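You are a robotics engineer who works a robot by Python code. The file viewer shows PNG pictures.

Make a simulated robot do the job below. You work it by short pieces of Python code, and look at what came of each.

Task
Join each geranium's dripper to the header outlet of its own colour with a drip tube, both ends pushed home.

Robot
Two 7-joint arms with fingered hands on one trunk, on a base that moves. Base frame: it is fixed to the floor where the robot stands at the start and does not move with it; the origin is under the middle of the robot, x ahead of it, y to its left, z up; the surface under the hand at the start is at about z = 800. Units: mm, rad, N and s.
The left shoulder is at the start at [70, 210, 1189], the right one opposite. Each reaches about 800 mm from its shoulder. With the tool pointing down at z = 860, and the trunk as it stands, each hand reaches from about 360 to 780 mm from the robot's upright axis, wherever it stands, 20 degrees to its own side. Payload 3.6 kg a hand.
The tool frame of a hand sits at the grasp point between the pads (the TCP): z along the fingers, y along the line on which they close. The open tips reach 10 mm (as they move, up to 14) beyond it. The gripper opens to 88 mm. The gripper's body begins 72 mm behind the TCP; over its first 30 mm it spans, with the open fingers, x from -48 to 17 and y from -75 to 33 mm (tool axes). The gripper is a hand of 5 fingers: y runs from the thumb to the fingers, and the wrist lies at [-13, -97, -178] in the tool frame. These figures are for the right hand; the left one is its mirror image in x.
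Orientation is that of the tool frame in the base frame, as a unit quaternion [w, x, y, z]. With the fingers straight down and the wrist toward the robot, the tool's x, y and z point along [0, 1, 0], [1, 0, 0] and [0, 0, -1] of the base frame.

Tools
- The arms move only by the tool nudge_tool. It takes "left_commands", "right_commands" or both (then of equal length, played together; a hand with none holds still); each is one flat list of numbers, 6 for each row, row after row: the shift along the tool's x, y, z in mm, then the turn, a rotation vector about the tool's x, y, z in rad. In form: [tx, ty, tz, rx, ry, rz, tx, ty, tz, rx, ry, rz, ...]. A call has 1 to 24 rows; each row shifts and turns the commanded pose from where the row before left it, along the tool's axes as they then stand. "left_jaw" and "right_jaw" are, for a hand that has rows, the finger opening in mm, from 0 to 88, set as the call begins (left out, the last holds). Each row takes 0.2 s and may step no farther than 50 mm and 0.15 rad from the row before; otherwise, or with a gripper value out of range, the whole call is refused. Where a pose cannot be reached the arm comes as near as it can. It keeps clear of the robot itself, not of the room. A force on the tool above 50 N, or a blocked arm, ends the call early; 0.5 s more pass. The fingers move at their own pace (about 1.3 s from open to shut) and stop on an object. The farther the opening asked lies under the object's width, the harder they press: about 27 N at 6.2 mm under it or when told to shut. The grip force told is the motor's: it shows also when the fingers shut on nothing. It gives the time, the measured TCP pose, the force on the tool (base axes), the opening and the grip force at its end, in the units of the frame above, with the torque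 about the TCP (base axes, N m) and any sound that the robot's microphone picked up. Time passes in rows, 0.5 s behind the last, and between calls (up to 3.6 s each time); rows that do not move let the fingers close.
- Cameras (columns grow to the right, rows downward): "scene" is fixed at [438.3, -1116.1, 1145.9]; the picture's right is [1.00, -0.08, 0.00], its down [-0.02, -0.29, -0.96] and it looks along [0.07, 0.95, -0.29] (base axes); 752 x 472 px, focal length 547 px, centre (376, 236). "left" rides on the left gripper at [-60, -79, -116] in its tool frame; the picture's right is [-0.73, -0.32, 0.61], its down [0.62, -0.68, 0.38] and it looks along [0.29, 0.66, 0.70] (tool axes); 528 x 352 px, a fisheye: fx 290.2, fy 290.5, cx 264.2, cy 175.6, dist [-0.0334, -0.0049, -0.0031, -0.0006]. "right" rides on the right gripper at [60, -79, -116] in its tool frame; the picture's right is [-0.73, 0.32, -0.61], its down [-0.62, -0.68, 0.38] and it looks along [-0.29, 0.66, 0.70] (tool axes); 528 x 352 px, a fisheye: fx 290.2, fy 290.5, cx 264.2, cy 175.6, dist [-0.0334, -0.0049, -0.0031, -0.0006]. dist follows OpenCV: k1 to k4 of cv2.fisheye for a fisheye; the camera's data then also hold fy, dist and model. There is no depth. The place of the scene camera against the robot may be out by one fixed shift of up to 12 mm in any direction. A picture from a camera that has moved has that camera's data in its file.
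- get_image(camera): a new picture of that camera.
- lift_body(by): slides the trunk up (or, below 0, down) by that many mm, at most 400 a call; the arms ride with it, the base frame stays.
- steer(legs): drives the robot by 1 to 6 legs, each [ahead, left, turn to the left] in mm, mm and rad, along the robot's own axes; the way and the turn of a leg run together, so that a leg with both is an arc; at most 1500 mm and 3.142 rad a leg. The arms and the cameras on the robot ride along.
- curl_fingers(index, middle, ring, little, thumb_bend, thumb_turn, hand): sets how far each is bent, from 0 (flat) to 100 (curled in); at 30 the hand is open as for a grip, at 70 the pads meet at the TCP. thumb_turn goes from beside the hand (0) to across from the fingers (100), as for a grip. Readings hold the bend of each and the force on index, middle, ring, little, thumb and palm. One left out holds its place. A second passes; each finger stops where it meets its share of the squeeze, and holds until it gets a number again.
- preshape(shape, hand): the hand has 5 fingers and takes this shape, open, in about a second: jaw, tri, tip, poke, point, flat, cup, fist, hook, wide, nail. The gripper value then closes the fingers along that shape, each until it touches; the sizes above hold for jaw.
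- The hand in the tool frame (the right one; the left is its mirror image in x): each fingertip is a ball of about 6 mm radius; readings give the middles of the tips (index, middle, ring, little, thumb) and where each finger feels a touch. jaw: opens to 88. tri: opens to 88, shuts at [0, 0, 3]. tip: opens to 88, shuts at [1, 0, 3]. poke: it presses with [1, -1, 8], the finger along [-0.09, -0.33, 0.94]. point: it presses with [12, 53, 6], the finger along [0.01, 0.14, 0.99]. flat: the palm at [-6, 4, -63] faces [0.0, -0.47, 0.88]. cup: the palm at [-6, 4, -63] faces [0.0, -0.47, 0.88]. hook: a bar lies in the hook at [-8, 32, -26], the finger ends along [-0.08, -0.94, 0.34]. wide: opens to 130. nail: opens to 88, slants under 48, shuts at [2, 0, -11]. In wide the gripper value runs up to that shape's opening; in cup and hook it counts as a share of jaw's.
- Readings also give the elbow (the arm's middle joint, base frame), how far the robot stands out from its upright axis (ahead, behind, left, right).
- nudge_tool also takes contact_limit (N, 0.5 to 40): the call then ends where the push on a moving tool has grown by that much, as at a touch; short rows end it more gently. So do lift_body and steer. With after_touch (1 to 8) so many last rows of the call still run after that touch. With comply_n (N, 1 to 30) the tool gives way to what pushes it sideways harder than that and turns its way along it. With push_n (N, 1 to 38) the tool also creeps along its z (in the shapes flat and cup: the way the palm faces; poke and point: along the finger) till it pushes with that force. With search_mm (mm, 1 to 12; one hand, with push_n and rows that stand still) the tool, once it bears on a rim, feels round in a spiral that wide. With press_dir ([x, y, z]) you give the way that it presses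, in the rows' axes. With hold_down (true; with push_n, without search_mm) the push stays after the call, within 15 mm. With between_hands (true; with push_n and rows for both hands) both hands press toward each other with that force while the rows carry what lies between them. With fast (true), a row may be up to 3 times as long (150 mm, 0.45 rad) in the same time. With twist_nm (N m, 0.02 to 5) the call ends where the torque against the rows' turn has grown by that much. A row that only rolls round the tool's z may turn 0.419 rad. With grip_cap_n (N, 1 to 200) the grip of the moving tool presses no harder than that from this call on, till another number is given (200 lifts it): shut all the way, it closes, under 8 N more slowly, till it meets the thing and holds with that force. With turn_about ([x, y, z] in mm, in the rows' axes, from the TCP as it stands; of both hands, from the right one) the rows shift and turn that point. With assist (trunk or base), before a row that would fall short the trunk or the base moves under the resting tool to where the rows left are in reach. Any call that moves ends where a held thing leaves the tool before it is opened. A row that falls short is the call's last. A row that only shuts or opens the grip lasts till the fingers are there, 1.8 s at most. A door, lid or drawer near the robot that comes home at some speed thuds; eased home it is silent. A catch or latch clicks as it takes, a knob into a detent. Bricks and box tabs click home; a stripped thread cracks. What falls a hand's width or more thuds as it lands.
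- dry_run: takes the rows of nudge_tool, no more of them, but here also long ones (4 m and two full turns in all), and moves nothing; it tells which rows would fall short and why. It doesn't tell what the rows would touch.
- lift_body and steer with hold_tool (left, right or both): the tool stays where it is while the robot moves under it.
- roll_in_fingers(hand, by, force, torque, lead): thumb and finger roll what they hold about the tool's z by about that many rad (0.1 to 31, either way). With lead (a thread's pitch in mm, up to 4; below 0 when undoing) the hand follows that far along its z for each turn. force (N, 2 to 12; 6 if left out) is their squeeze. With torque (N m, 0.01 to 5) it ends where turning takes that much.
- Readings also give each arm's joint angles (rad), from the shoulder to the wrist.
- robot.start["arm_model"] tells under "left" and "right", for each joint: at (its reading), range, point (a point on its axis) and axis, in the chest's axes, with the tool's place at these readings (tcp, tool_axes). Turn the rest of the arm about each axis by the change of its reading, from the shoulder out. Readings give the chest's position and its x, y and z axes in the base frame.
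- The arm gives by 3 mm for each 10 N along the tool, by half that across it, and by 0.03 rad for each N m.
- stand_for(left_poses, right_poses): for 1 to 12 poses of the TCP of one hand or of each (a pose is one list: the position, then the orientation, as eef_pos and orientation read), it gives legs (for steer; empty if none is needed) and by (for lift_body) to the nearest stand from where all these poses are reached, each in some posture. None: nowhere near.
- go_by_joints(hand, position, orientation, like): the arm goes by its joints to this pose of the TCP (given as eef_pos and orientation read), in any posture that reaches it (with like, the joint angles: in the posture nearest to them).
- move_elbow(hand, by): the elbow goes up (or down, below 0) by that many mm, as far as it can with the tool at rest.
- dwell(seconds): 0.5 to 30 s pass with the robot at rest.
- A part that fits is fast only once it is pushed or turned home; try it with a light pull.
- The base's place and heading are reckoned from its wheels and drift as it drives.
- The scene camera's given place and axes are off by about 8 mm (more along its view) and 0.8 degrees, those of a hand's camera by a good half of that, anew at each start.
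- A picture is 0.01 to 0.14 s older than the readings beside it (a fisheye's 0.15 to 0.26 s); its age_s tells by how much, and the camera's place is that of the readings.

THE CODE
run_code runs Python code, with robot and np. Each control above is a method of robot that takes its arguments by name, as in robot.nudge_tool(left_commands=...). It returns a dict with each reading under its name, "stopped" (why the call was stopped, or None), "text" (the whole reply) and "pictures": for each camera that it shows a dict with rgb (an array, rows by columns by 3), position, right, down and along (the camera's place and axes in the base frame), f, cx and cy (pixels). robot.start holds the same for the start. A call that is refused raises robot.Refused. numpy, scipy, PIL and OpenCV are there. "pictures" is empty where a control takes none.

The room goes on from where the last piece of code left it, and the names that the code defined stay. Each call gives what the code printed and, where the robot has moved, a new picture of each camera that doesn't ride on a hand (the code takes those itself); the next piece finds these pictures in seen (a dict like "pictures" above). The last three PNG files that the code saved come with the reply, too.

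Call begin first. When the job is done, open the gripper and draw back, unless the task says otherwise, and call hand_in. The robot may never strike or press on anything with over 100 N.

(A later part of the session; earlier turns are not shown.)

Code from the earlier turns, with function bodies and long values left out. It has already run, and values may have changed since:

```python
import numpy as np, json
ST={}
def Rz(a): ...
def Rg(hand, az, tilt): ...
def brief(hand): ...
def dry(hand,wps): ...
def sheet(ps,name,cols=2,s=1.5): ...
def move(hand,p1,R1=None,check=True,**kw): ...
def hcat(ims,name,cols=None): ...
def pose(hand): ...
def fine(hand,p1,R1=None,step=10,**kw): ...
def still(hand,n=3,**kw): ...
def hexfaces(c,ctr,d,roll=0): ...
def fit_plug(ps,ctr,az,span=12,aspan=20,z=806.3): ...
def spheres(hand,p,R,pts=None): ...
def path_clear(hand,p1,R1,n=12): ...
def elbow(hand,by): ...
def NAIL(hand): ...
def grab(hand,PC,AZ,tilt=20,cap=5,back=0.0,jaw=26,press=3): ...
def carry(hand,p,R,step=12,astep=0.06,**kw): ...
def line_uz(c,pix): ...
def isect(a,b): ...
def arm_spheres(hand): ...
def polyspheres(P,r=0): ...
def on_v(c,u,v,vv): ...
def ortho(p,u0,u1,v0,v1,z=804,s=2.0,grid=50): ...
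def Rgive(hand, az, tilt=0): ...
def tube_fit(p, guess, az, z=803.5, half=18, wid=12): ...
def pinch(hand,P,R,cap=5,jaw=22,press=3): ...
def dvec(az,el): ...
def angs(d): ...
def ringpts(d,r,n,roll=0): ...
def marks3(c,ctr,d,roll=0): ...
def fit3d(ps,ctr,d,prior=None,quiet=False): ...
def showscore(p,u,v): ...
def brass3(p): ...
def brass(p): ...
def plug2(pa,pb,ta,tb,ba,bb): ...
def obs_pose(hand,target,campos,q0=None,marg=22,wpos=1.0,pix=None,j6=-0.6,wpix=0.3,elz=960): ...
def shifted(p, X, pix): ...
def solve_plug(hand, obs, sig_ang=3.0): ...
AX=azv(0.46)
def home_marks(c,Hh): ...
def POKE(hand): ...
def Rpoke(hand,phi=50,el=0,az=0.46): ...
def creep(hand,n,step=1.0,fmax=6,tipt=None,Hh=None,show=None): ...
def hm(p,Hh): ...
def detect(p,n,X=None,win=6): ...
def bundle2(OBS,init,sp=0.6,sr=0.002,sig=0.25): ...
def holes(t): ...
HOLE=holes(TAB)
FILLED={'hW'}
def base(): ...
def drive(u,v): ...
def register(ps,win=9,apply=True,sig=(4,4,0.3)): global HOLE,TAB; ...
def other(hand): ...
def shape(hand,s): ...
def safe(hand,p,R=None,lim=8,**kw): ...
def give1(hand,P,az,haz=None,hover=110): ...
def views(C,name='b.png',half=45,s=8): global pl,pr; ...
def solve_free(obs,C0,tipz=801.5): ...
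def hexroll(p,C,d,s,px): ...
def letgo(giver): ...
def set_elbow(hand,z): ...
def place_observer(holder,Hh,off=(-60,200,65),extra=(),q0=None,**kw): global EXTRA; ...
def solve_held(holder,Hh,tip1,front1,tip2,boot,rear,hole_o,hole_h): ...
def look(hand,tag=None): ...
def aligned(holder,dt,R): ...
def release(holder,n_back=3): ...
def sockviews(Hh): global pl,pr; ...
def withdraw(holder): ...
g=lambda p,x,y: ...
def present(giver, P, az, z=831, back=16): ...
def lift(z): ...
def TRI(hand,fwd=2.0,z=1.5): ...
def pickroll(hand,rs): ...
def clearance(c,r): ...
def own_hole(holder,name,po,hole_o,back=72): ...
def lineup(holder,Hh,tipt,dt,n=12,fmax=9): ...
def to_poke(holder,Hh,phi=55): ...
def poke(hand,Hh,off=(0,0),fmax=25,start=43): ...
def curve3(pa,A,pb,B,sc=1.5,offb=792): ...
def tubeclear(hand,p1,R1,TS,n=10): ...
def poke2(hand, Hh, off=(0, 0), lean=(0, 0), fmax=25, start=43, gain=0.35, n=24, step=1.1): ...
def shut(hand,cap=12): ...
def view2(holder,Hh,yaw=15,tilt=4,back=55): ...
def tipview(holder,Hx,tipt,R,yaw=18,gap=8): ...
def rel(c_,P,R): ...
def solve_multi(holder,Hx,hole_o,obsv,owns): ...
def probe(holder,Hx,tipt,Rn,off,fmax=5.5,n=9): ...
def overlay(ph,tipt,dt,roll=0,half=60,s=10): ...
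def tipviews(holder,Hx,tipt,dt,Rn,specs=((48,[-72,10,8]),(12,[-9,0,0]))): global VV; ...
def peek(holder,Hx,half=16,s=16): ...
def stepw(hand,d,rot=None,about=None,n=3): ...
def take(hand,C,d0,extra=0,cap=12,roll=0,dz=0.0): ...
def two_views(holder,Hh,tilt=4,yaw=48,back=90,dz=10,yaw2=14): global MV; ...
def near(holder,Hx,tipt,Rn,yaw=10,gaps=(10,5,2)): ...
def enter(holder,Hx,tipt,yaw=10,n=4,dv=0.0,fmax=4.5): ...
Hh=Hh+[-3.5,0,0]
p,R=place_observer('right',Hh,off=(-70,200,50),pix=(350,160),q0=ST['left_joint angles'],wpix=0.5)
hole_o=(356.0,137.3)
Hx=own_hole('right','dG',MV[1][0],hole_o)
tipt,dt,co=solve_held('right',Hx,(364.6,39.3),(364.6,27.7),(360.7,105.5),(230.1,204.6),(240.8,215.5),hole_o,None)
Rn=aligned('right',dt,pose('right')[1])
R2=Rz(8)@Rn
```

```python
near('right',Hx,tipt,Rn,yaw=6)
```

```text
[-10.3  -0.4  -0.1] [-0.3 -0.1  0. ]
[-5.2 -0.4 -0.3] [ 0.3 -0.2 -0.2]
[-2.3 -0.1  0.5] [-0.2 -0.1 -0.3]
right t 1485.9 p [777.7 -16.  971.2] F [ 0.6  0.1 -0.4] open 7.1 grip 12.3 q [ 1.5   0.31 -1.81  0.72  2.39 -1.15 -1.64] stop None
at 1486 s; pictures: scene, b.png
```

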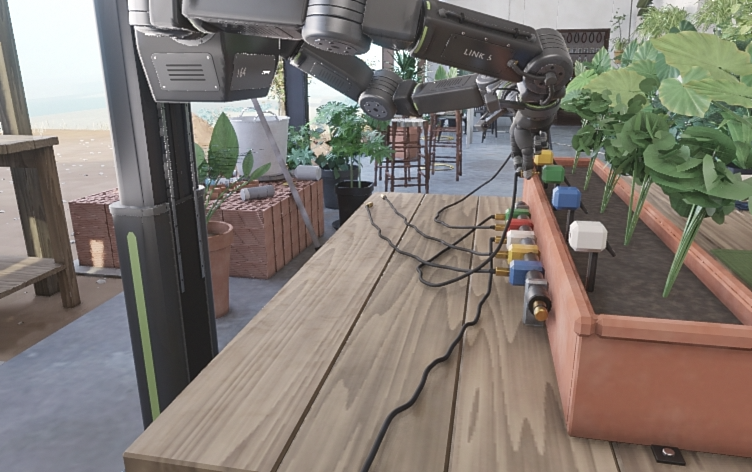

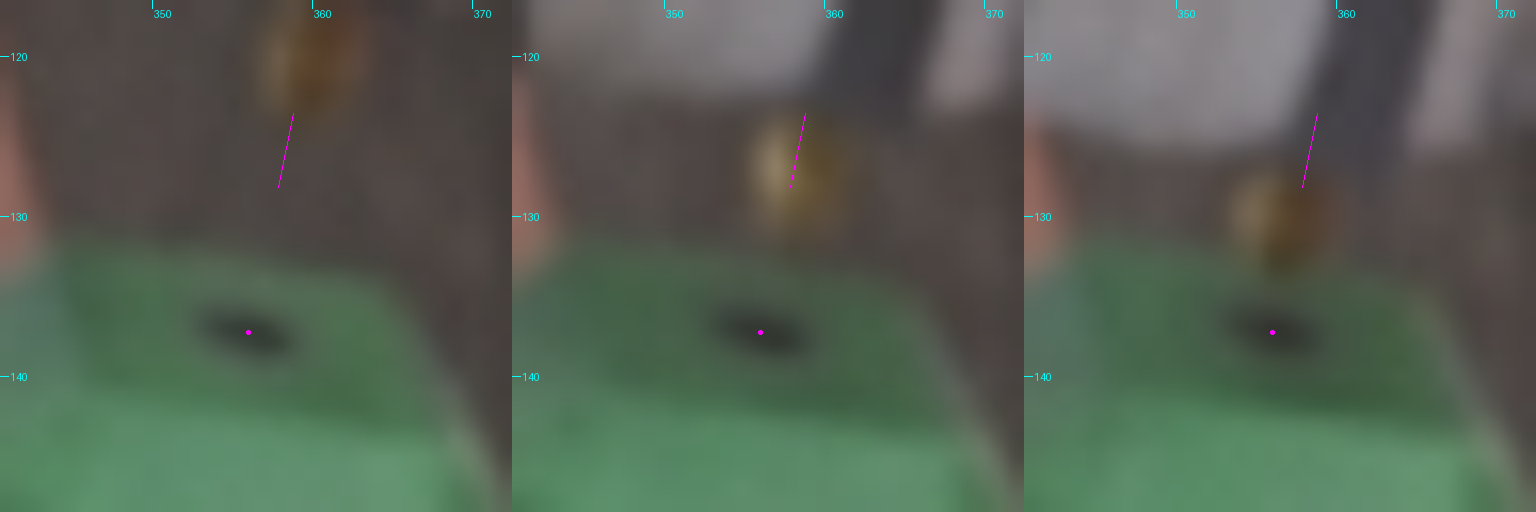

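```python
enter('right',Hx,tipt,yaw=6,dv=0.3)
creep('right',3,1.2,4.5,tipt,Hx,show=[0,1,4]); sockviews(Hx)
```

```text
[-1.1  0.2  0.2] [ 0.1 -0.2 -0.2]
[0.1 0.3 0.3] [ 0.1 -0.1 -0.2]
[1.2 0.4 0.5] [-0.4  0.1 -0.5]
[2.5 0.7 0.4] [-1.2 -0.9 -0.3]
meas [ 3.4  1.4 -0.2] F [-2.3 -0.5 -0.6] ff [ 5.3  6.1 11.6] tips [5.7, 9.8, 3.3] [-8.0, 8.2, 2.5] [1.2, -9.7, 1.8] 
meas [ 4.4  1.3 -0. ] F [-3.  -0.7 -0.8] ff [ 5.4  5.8 11.8] tips [5.7, 9.8, 3.3] [-8.0, 8.2, 2.5] [1.6, -9.6, 2.8] 
meas [ 5.2  1.1 -1. ] F [-4.3 -0.1 -0.8] ff [ 5.6  5.6 11.6] tips [5.7, 9.8, 3.3] [-8.0, 8.2, 2.5] [1.6, -9.6, 2.8]
at 1492 s; pictures: scene, a.png, b.png
```

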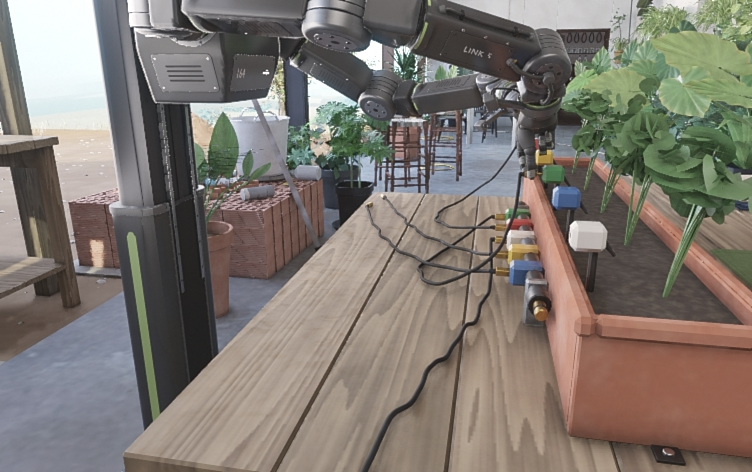

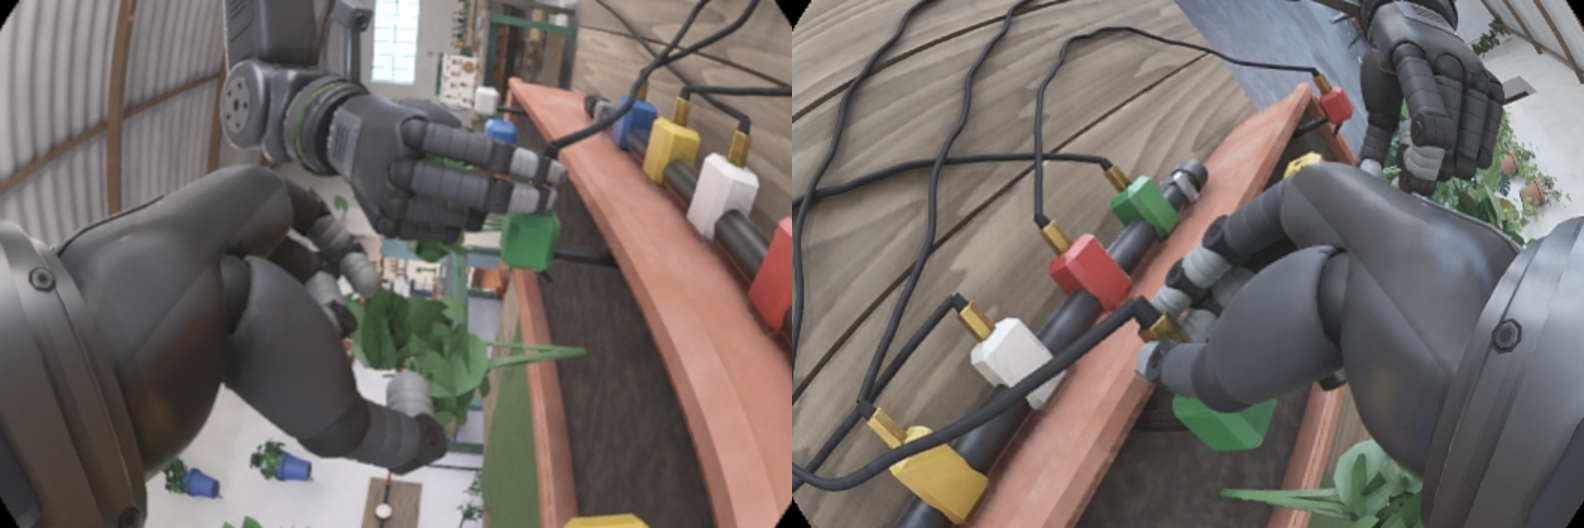

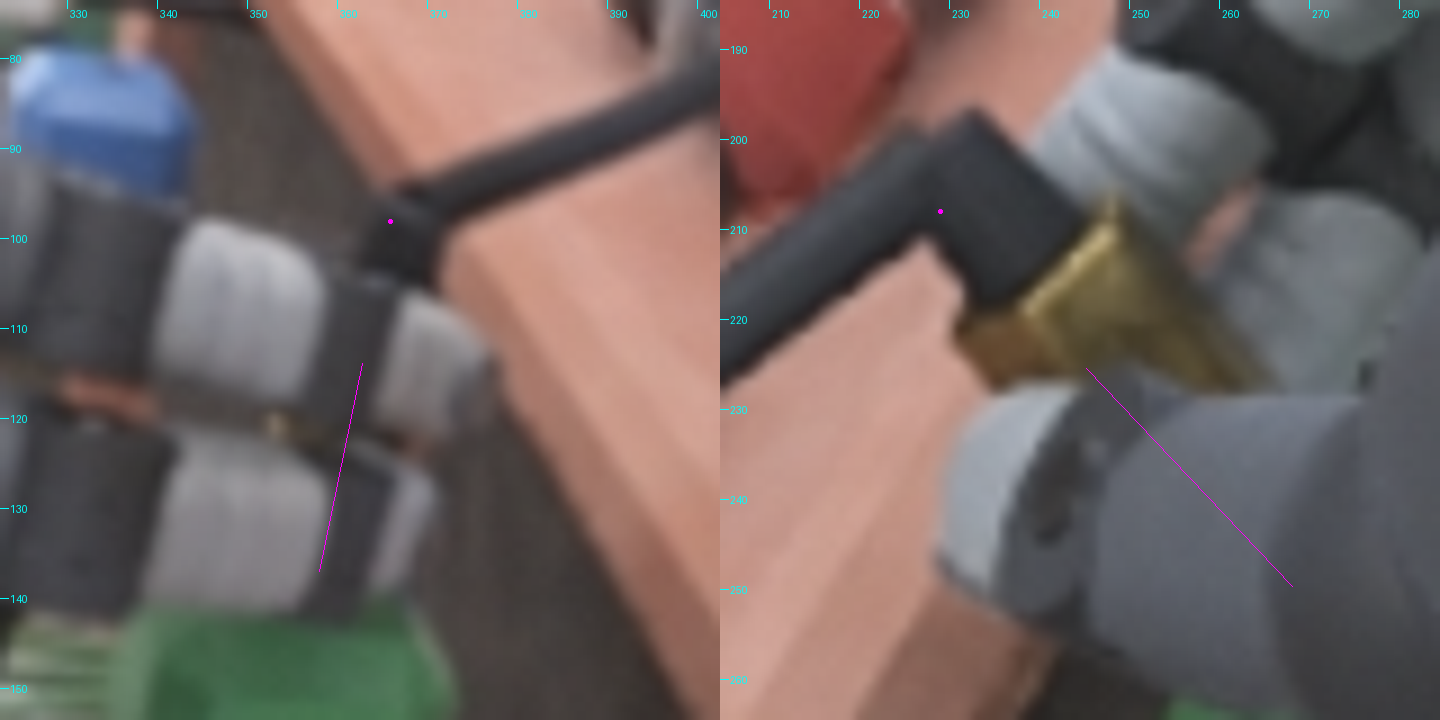

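```python
creep('right',8,1.2,10.5,tipt,Hx,show=[0,1,4]); release('right'); sockviews(Hx)
```

```text
meas [ 4.9  0.1 -0.7] F [-5.4 -0.2 -1. ] ff [ 6.   5.5 11.7] tips [7.4, 9.6, 2.6] [-7.9, 7.1, 4.0] [1.6, -9.6, 2.8] 
meas [6.9 1.7 0.3] F [-6.4 -0.7 -0.8] ff [ 5.6  5.5 11.9] tips [7.4, 9.6, 2.6] [-7.9, 7.1, 4.0] [1.6, -9.6, 2.8] 
meas [7.4 1.7 0.3] F [-8.3 -0.6 -0.7] ff [ 5.7  5.4 12.6] tips [7.4, 9.6, 2.6] [-7.9, 7.1, 4.0] [2.4, -10.2, 2.8] 
meas [8.3 1.6 0.7] F [-9.5 -0.9 -1. ] ff [ 5.5  5.4 13.2] tips [7.4, 9.6, 2.6] [-7.9, 7.1, 4.0] [2.4, -10.2, 2.8] 
meas [9.8 1.  0.1] F [-10.7  -1.2  -0.8] ff [ 5.2  5.6 12.8] tips [7.4, 9.6, 2.6] [-7.9, 7.1, 4.0] [1.1, -9.8, 2.4] 
eased to [-6.15 -1.58 -0.15]
at 1503 s; pictures: scene, a.png, b.png
```

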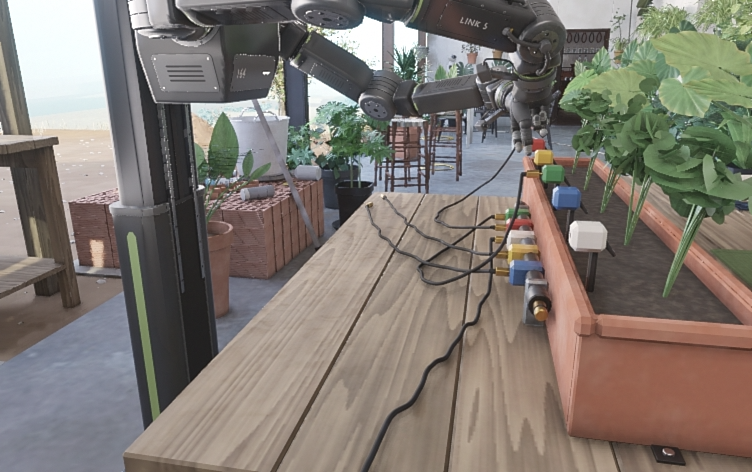

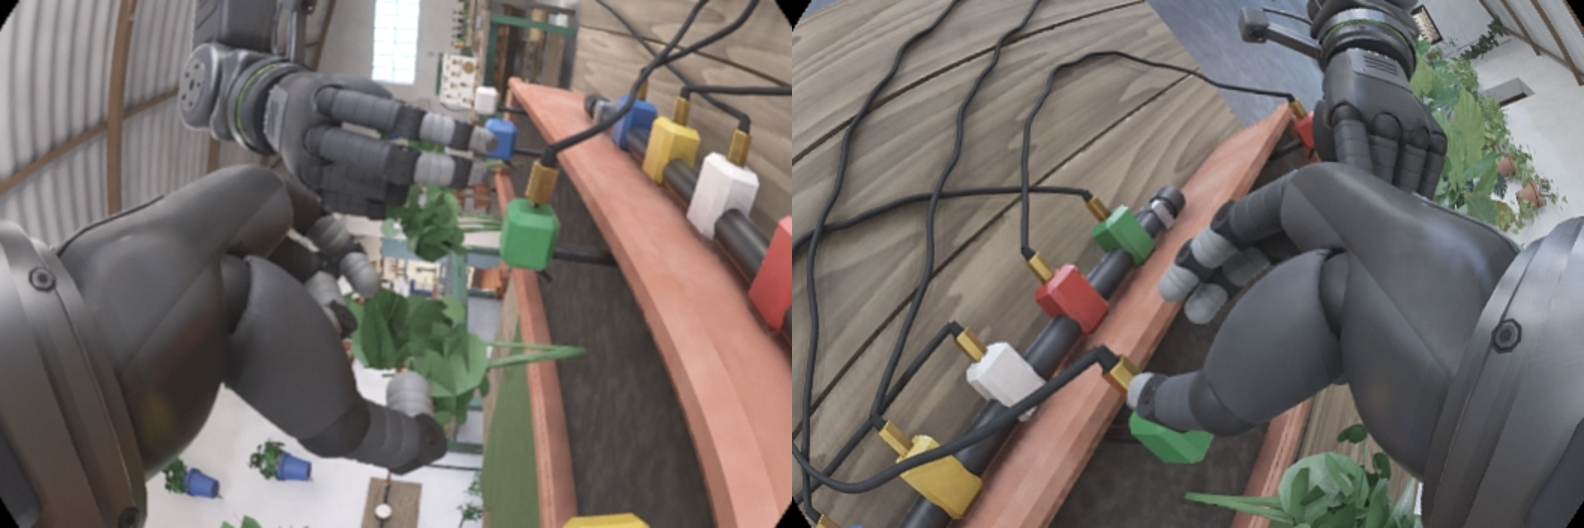

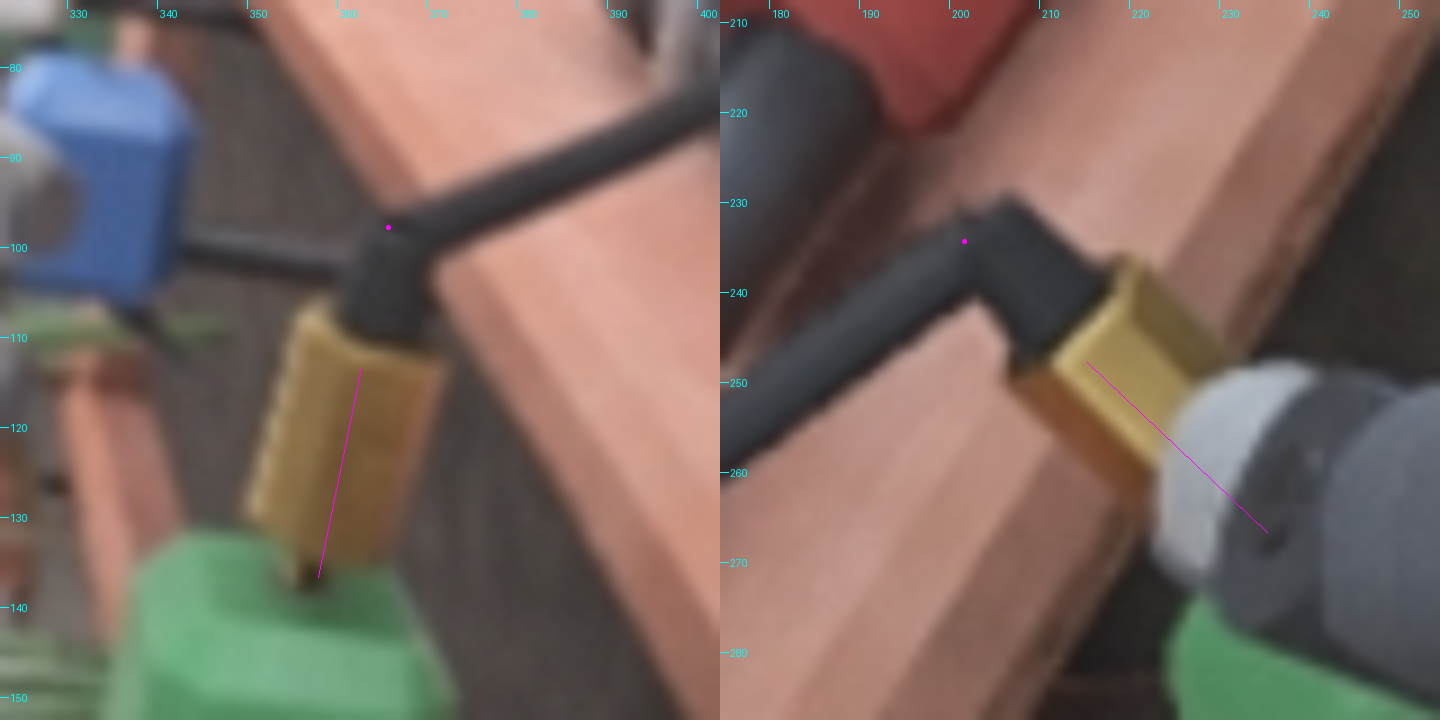

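```python
to_poke('right',Hx)
```

```text
right t 1509.4 p [725.1 -19.5 994.2] F [-0.7 -0.3  0.7] open 0.0 grip 0.0 q [ 1.75  0.73 -2.16  1.81  1.23 -0.3  -1.41] stop None
   err 1.0 mm 0.3 deg
right t 1511.2 p [739.8 -14.7 973.4] F [-0.6  1.2 -0.1] open 0.0 grip 0.0 q [ 1.7   0.67 -2.16  1.72  1.23 -0.26 -1.44] stop None
at 1511 s; pictures: scene, a.png, b.png
```

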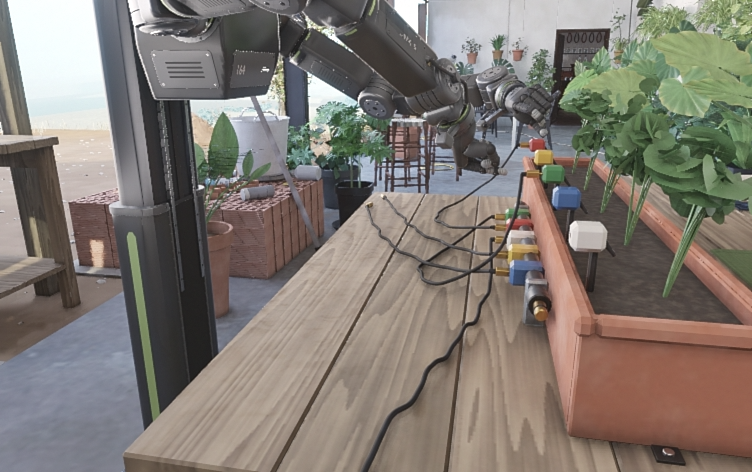

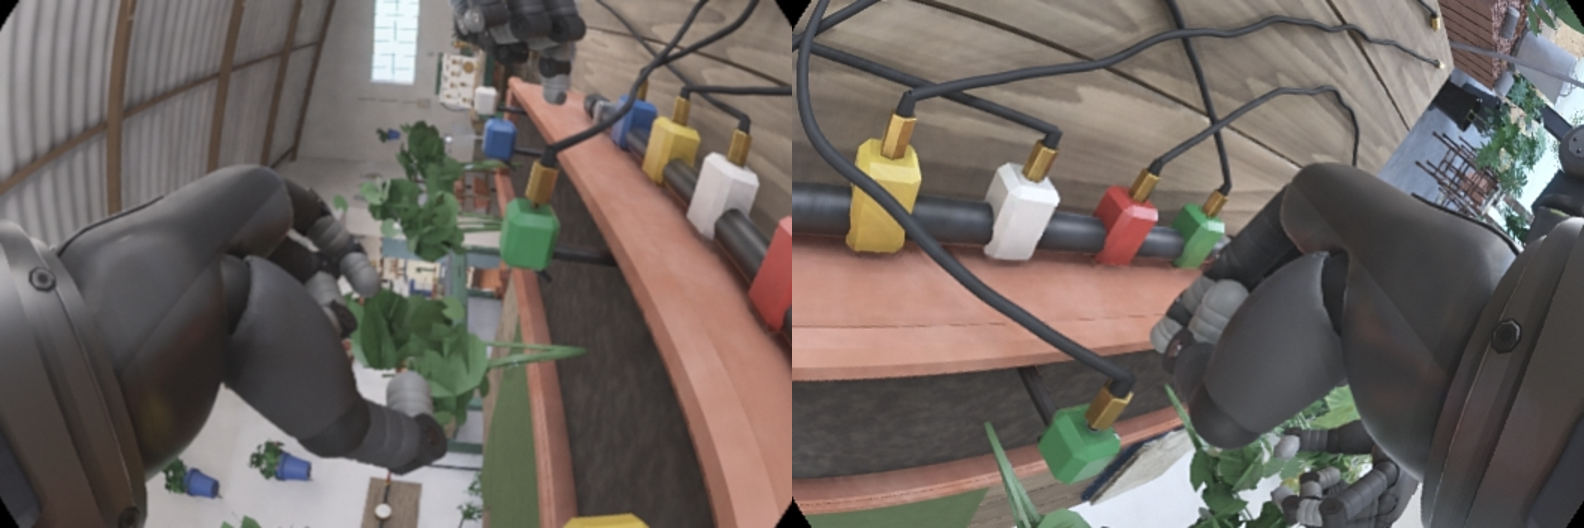

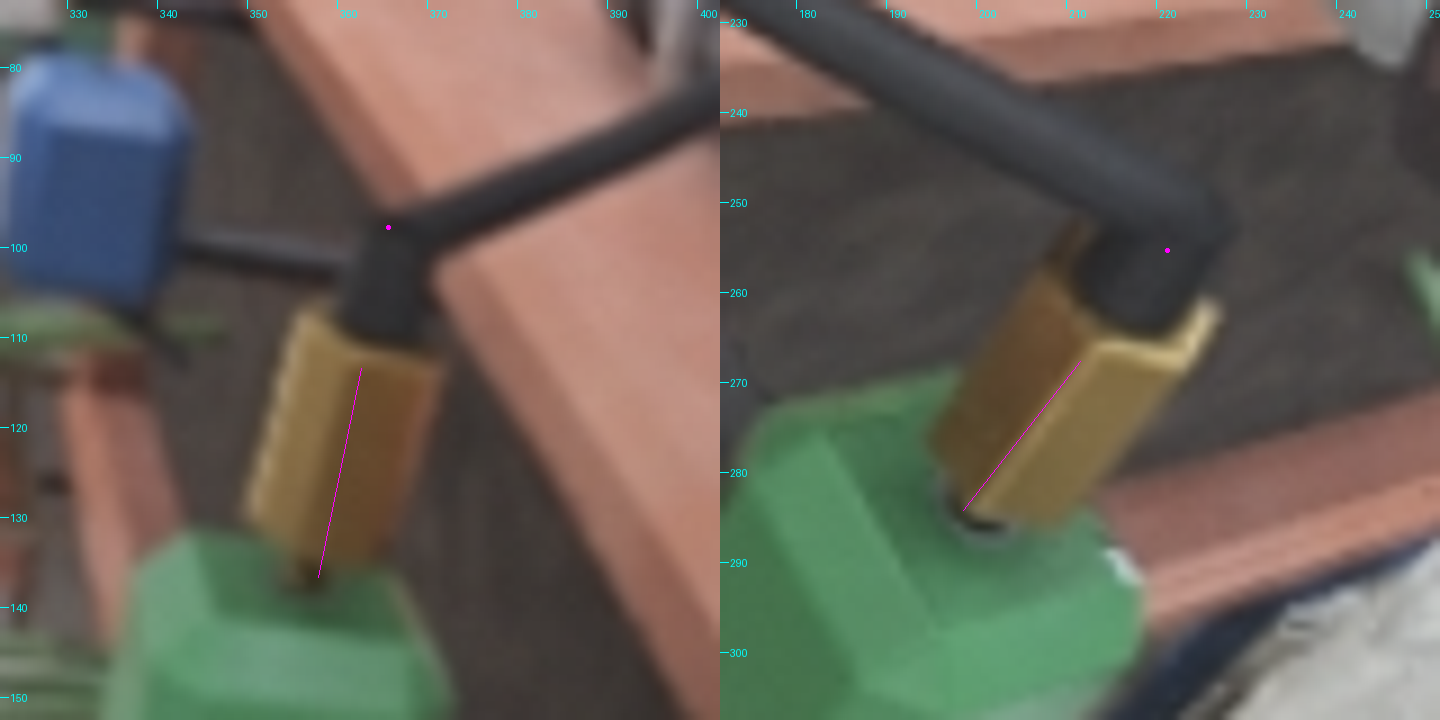

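```python
poke2('right',Hx,(0.7,-0.2),lean=(-0.02,0.03),start=43,fmax=24,step=1.2,gain=0.25); sockviews(Hx)
```

```text
touch at [-31.2  -0.2  -0.3] True
ball [-36.9  -1.9   2.3] F [-3.5  0.  -0. ] side [0. 0.] 
ball [-37.2  -1.3   2.5] F [-5.9 -0.1  0.1] side [-0.  0.] 
ball [-36.9  -1.2   0.8] F [-7.2 -0.1  0.3] side [-0.1  0.1] 
ball [-37.2  -1.6  -0.2] F [-7.6 -1.3  0.2] side [-0.1  0.2] 
ball [-36.8   1.7   0.4] F [-10.2  -1.2   0.6] side [-0.5  0.3] 
ball [-36.5   1.3   0.5] F [-12.7  -1.6   0.9] side [-0.8  0.5] 
ball [-35.6   2.   -0.2] F [-14.9  -1.3   1. ] side [-1.3  0.9] 
ball [-37.1   1.9   0.8] F [-15.7  -1.1   0.8] side [-1.7  1.2] 
ball [-36.6   1.7   1.3] F [-19.   -0.5   0.2] side [-2.1  1.5] 
ball [-30.5  -0.7   1.9] F [-18.9  -0.3   0.4] side [-2.3  1.7] 
ball [-32.   -2.7   2.4] F [-14.3  -1.1   1. ] side [-2.5  2. ] 
ball [-32.5  -1.4   1.9] F [-16.8  -2.3   1.1] side [-2.8  2.3] 
ball [-32.1  -0.3   0.8] F [-17.7  -2.3   2. ] side [-3.5  2.7] 
ball [-31.9  -0.7   1.2] F [-19.6  -1.6   1.4] side [-4.1  3.4] 
ball [-31.9  -1.1   2.8] F [-23.4  -0.3   1.6] side [-4.6  3.9] 
ball [-31.9  -1.3   2.9] F [-25.6  -0.4   0.8] side [-4.8  4.4]
at 1536 s; pictures: scene, a.png, b.png
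```

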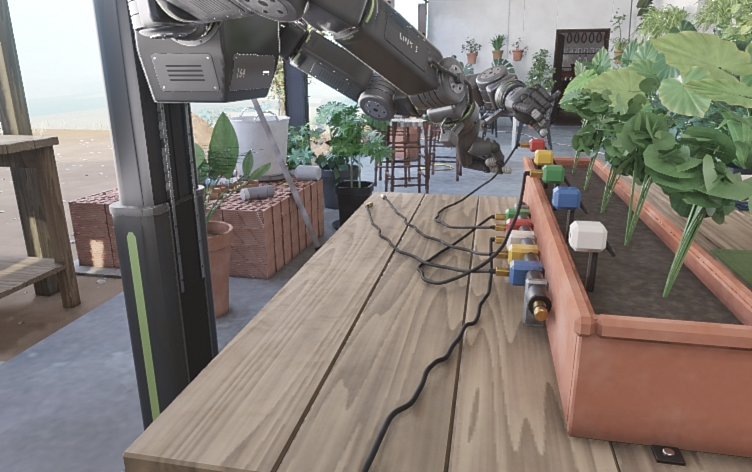

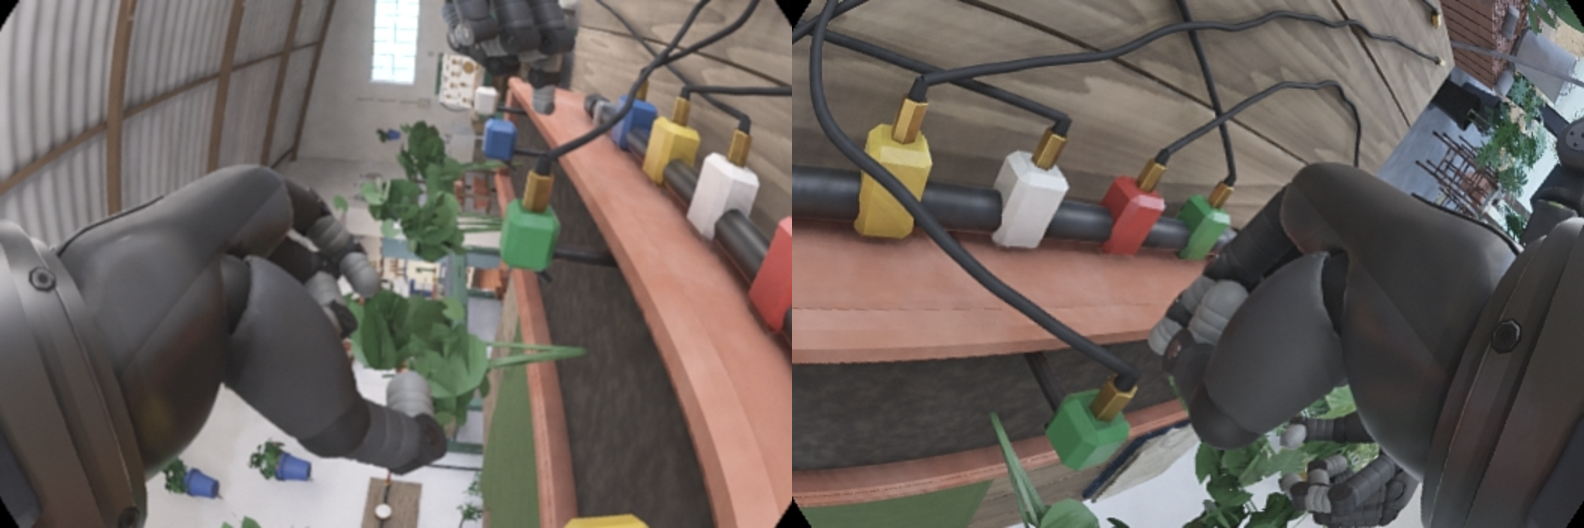

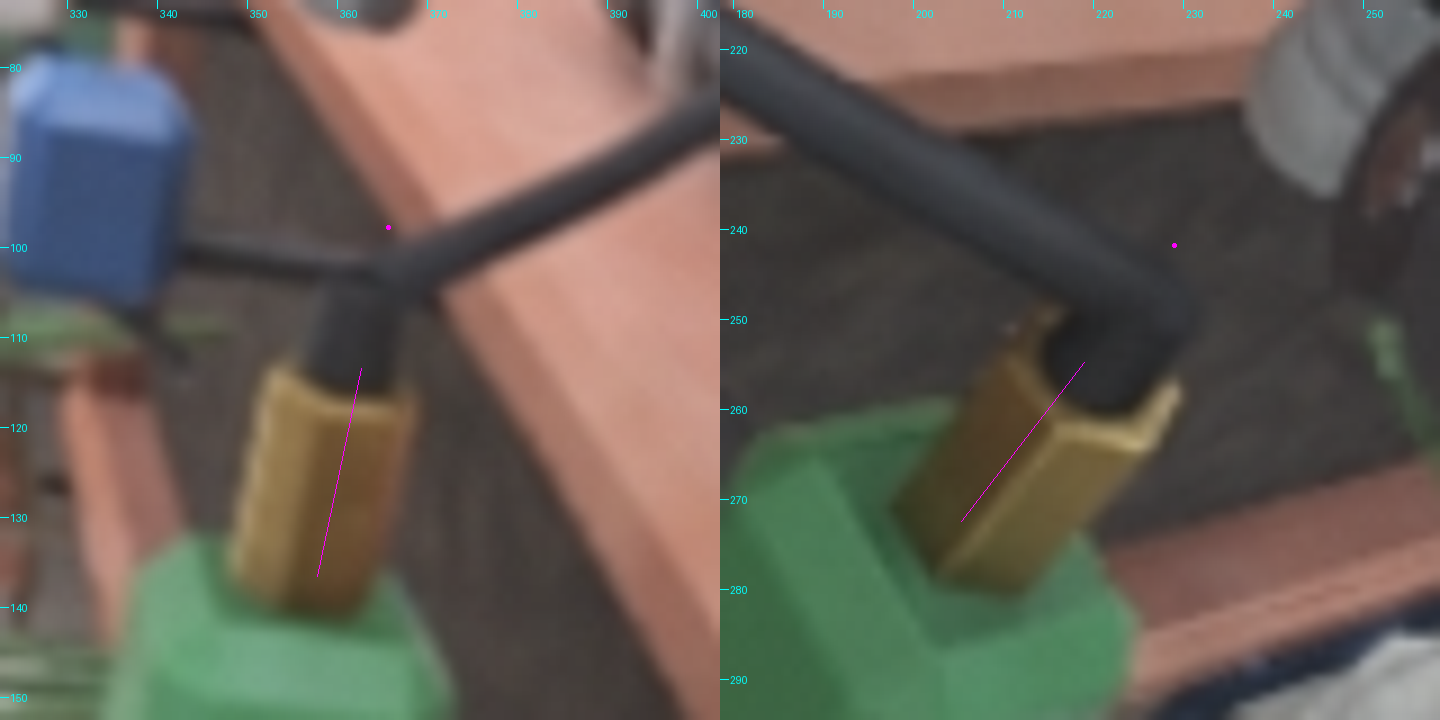

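```python
FILLED.add('dG')
withdraw('right'); lift(1180)
drive(125,-470)
shape('left','nail'); shape('right','tri')
b=base()[0]
move('left',[b[0]+480,b[1]+110,930],Rg('left',70,0),quiet=True); move('right',[b[0]+480,b[1]-230,930],Rg('right',-80,0),quiet=True); set_elbow('right',1030); still('left',3)
pl=look('left'); pr=look('right'); register([pl,pr]); sheet([pl,pr],'a.png',2,1.5)
hcat([ortho(pl,450,780,-700,-300,s=1.8),ortho(pr,450,780,-750,-350,s=1.8)],'b.png'); brief('left'); brief('right')
```

```text
left t 1547.8 p [619.3 331.8 999.7] F [-1.   0.6  0.1] open 35.7 grip 0.0 q [ 0.78  1.22 -0.85  2.08  1.17 -1.03  0.27] stop None
right t 1547.8 p [ 617.9 -186.9  999.9] F [-0.3  0.2 -0.2] open 0.0 grip 0.0 q [ 1.66  1.32 -1.87  2.08  1.26 -0.75  0.36] stop None
chest [ 138.   78. 1184.] None
base [ 119.5 -467.4] 0.001 None
elbow [ 299. -924. 1033.] [ 0.49  0.97 -0.56  2.19  0.75 -1.36  0.66] None
register ['dW'] shift [-2.68 -3.15 -0.1 ] res 0.3
left t 1568.0 p [ 599.7 -358.9  930.8] F [-0.5 -0.5 -0.5] open 35.7 grip 0.1 q [ 1.01  0.83 -1.18  2.16  0.74 -1.32  0.91] stop None
right t 1568.0 p [ 599.9 -698.   928.3] F [ 0.2 -0.1  0.6] open 87.8 grip 0.0 q [ 0.49  0.98 -0.56  2.19  0.75 -1.35  0.66] stop None
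at 1568 s; pictures: scene, a.png, b.png
```

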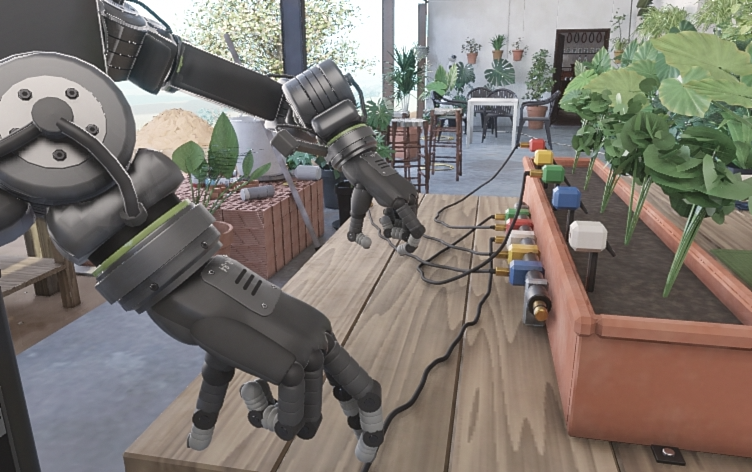

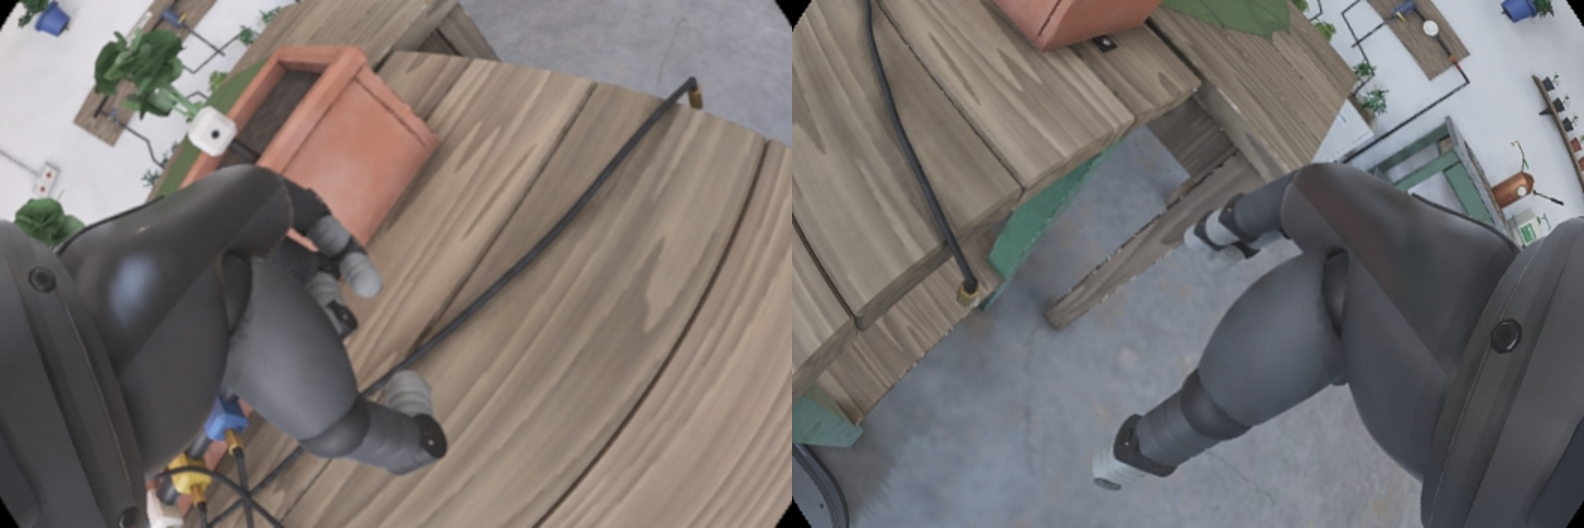

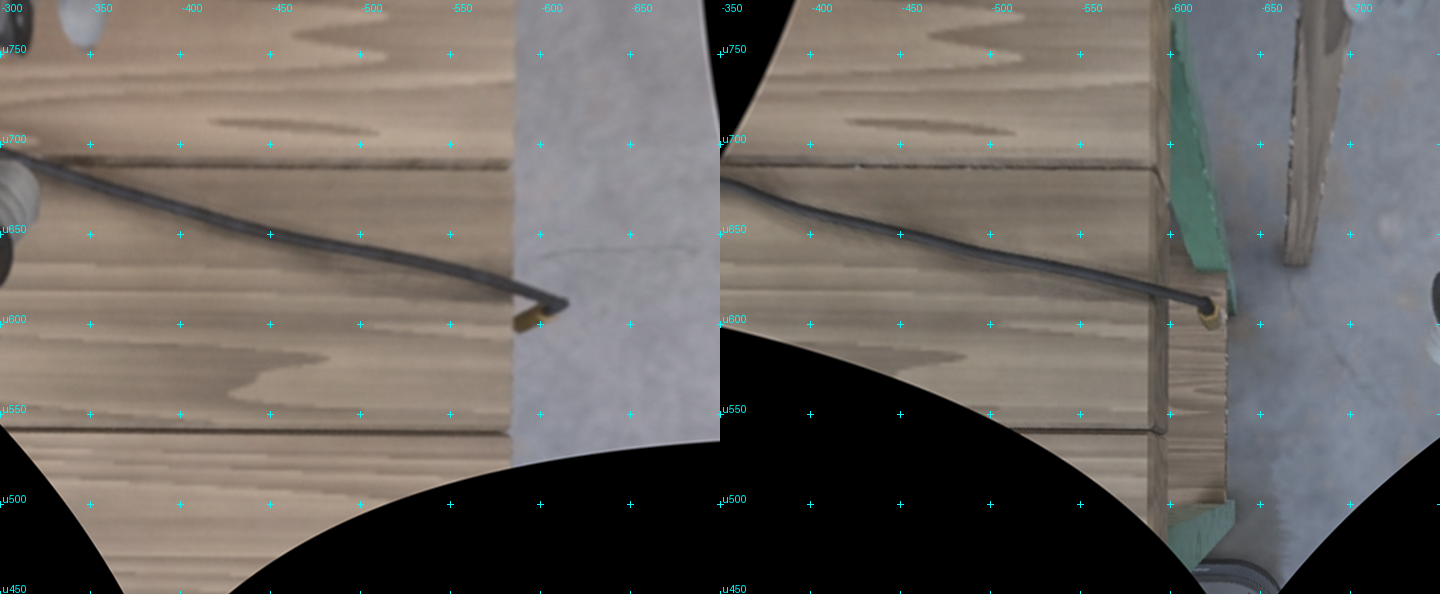

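```python
drive(128,-510)
move('right',[600,-770,950],Rg('right',-80,0),quiet=True)
Q,a=give1('left',[635,-526],-102); views(np.array([615,-610,805]),half=70,s=5)
```

```text
base [ 128.  -511.7] -0.006 None
tube [ 633.2 -535.9  803.5] az -102.4 rms 0.08
touch [ 0.9 -0.8 -1.6] True
shut [ 1.3 -0.7 -1.9] None [-0.6  -0.08  2.67]
  tips [-3.6, 1.3, -10.2] [-1.1, -4.7, -9.9] ff [0.0, 0.0, 0.1, 0.0, 0.0, 0.1] open 0.0 grip 5.0
   None
left t 1584.2 p [ 636.7 -524.8  818.7] F [-0.1  0.1 -0.1] open 0.0 grip 5.6 q [ 1.29  0.35 -1.83  1.72  0.56 -1.14  1.5 ] stop None
at 1585 s; pictures: scene, a.png, b.png
```

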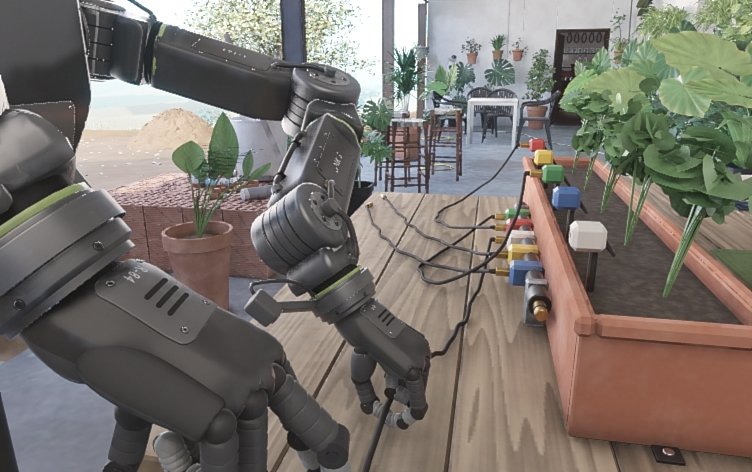

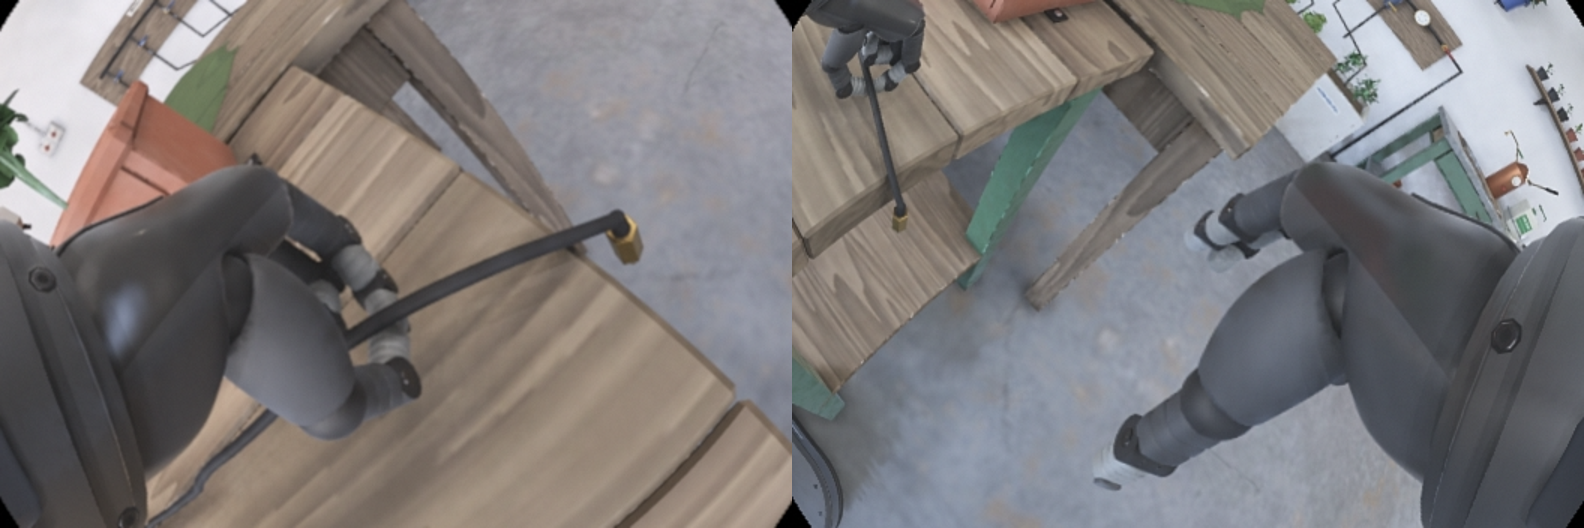

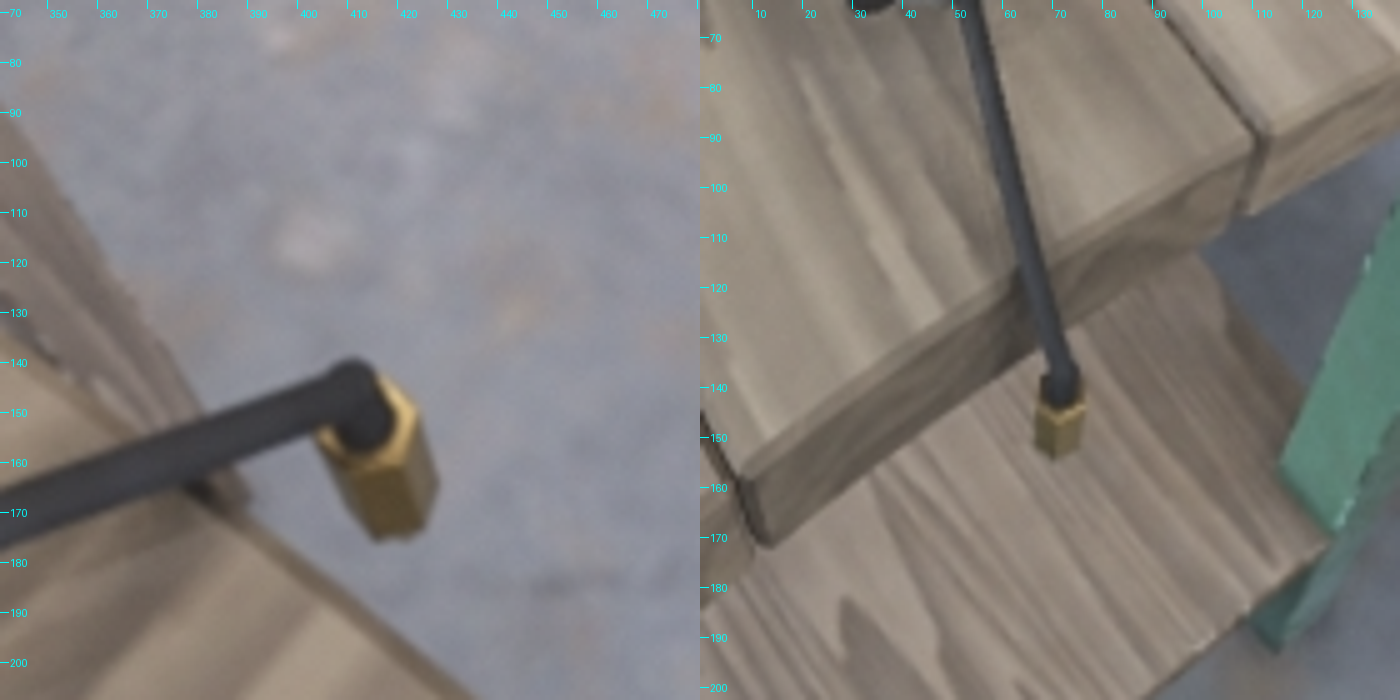

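```python
fine('left',pose('left')[0]+[0,0,-17],step=4); still('left',6,jaw=26,grip_cap_n=200); fine('left',pose('left')[0]+[0,0,70],step=10)
move('left',[655,-380,900],Rgive('left',-105,0),quiet=True); move('right',[600,-640,930],Rg('right',-80,0),quiet=True); still('left',3)
pl=look('left'); pr=look('right'); sheet([pl,pr],'a.png',2,1.5)
hcat([ortho(pl,550,780,-650,-300,s=2),ortho(pr,550,780,-650,-300,s=2)],'b.png')
```

```text
at 1596 s; pictures: scene, a.png, b.png
```

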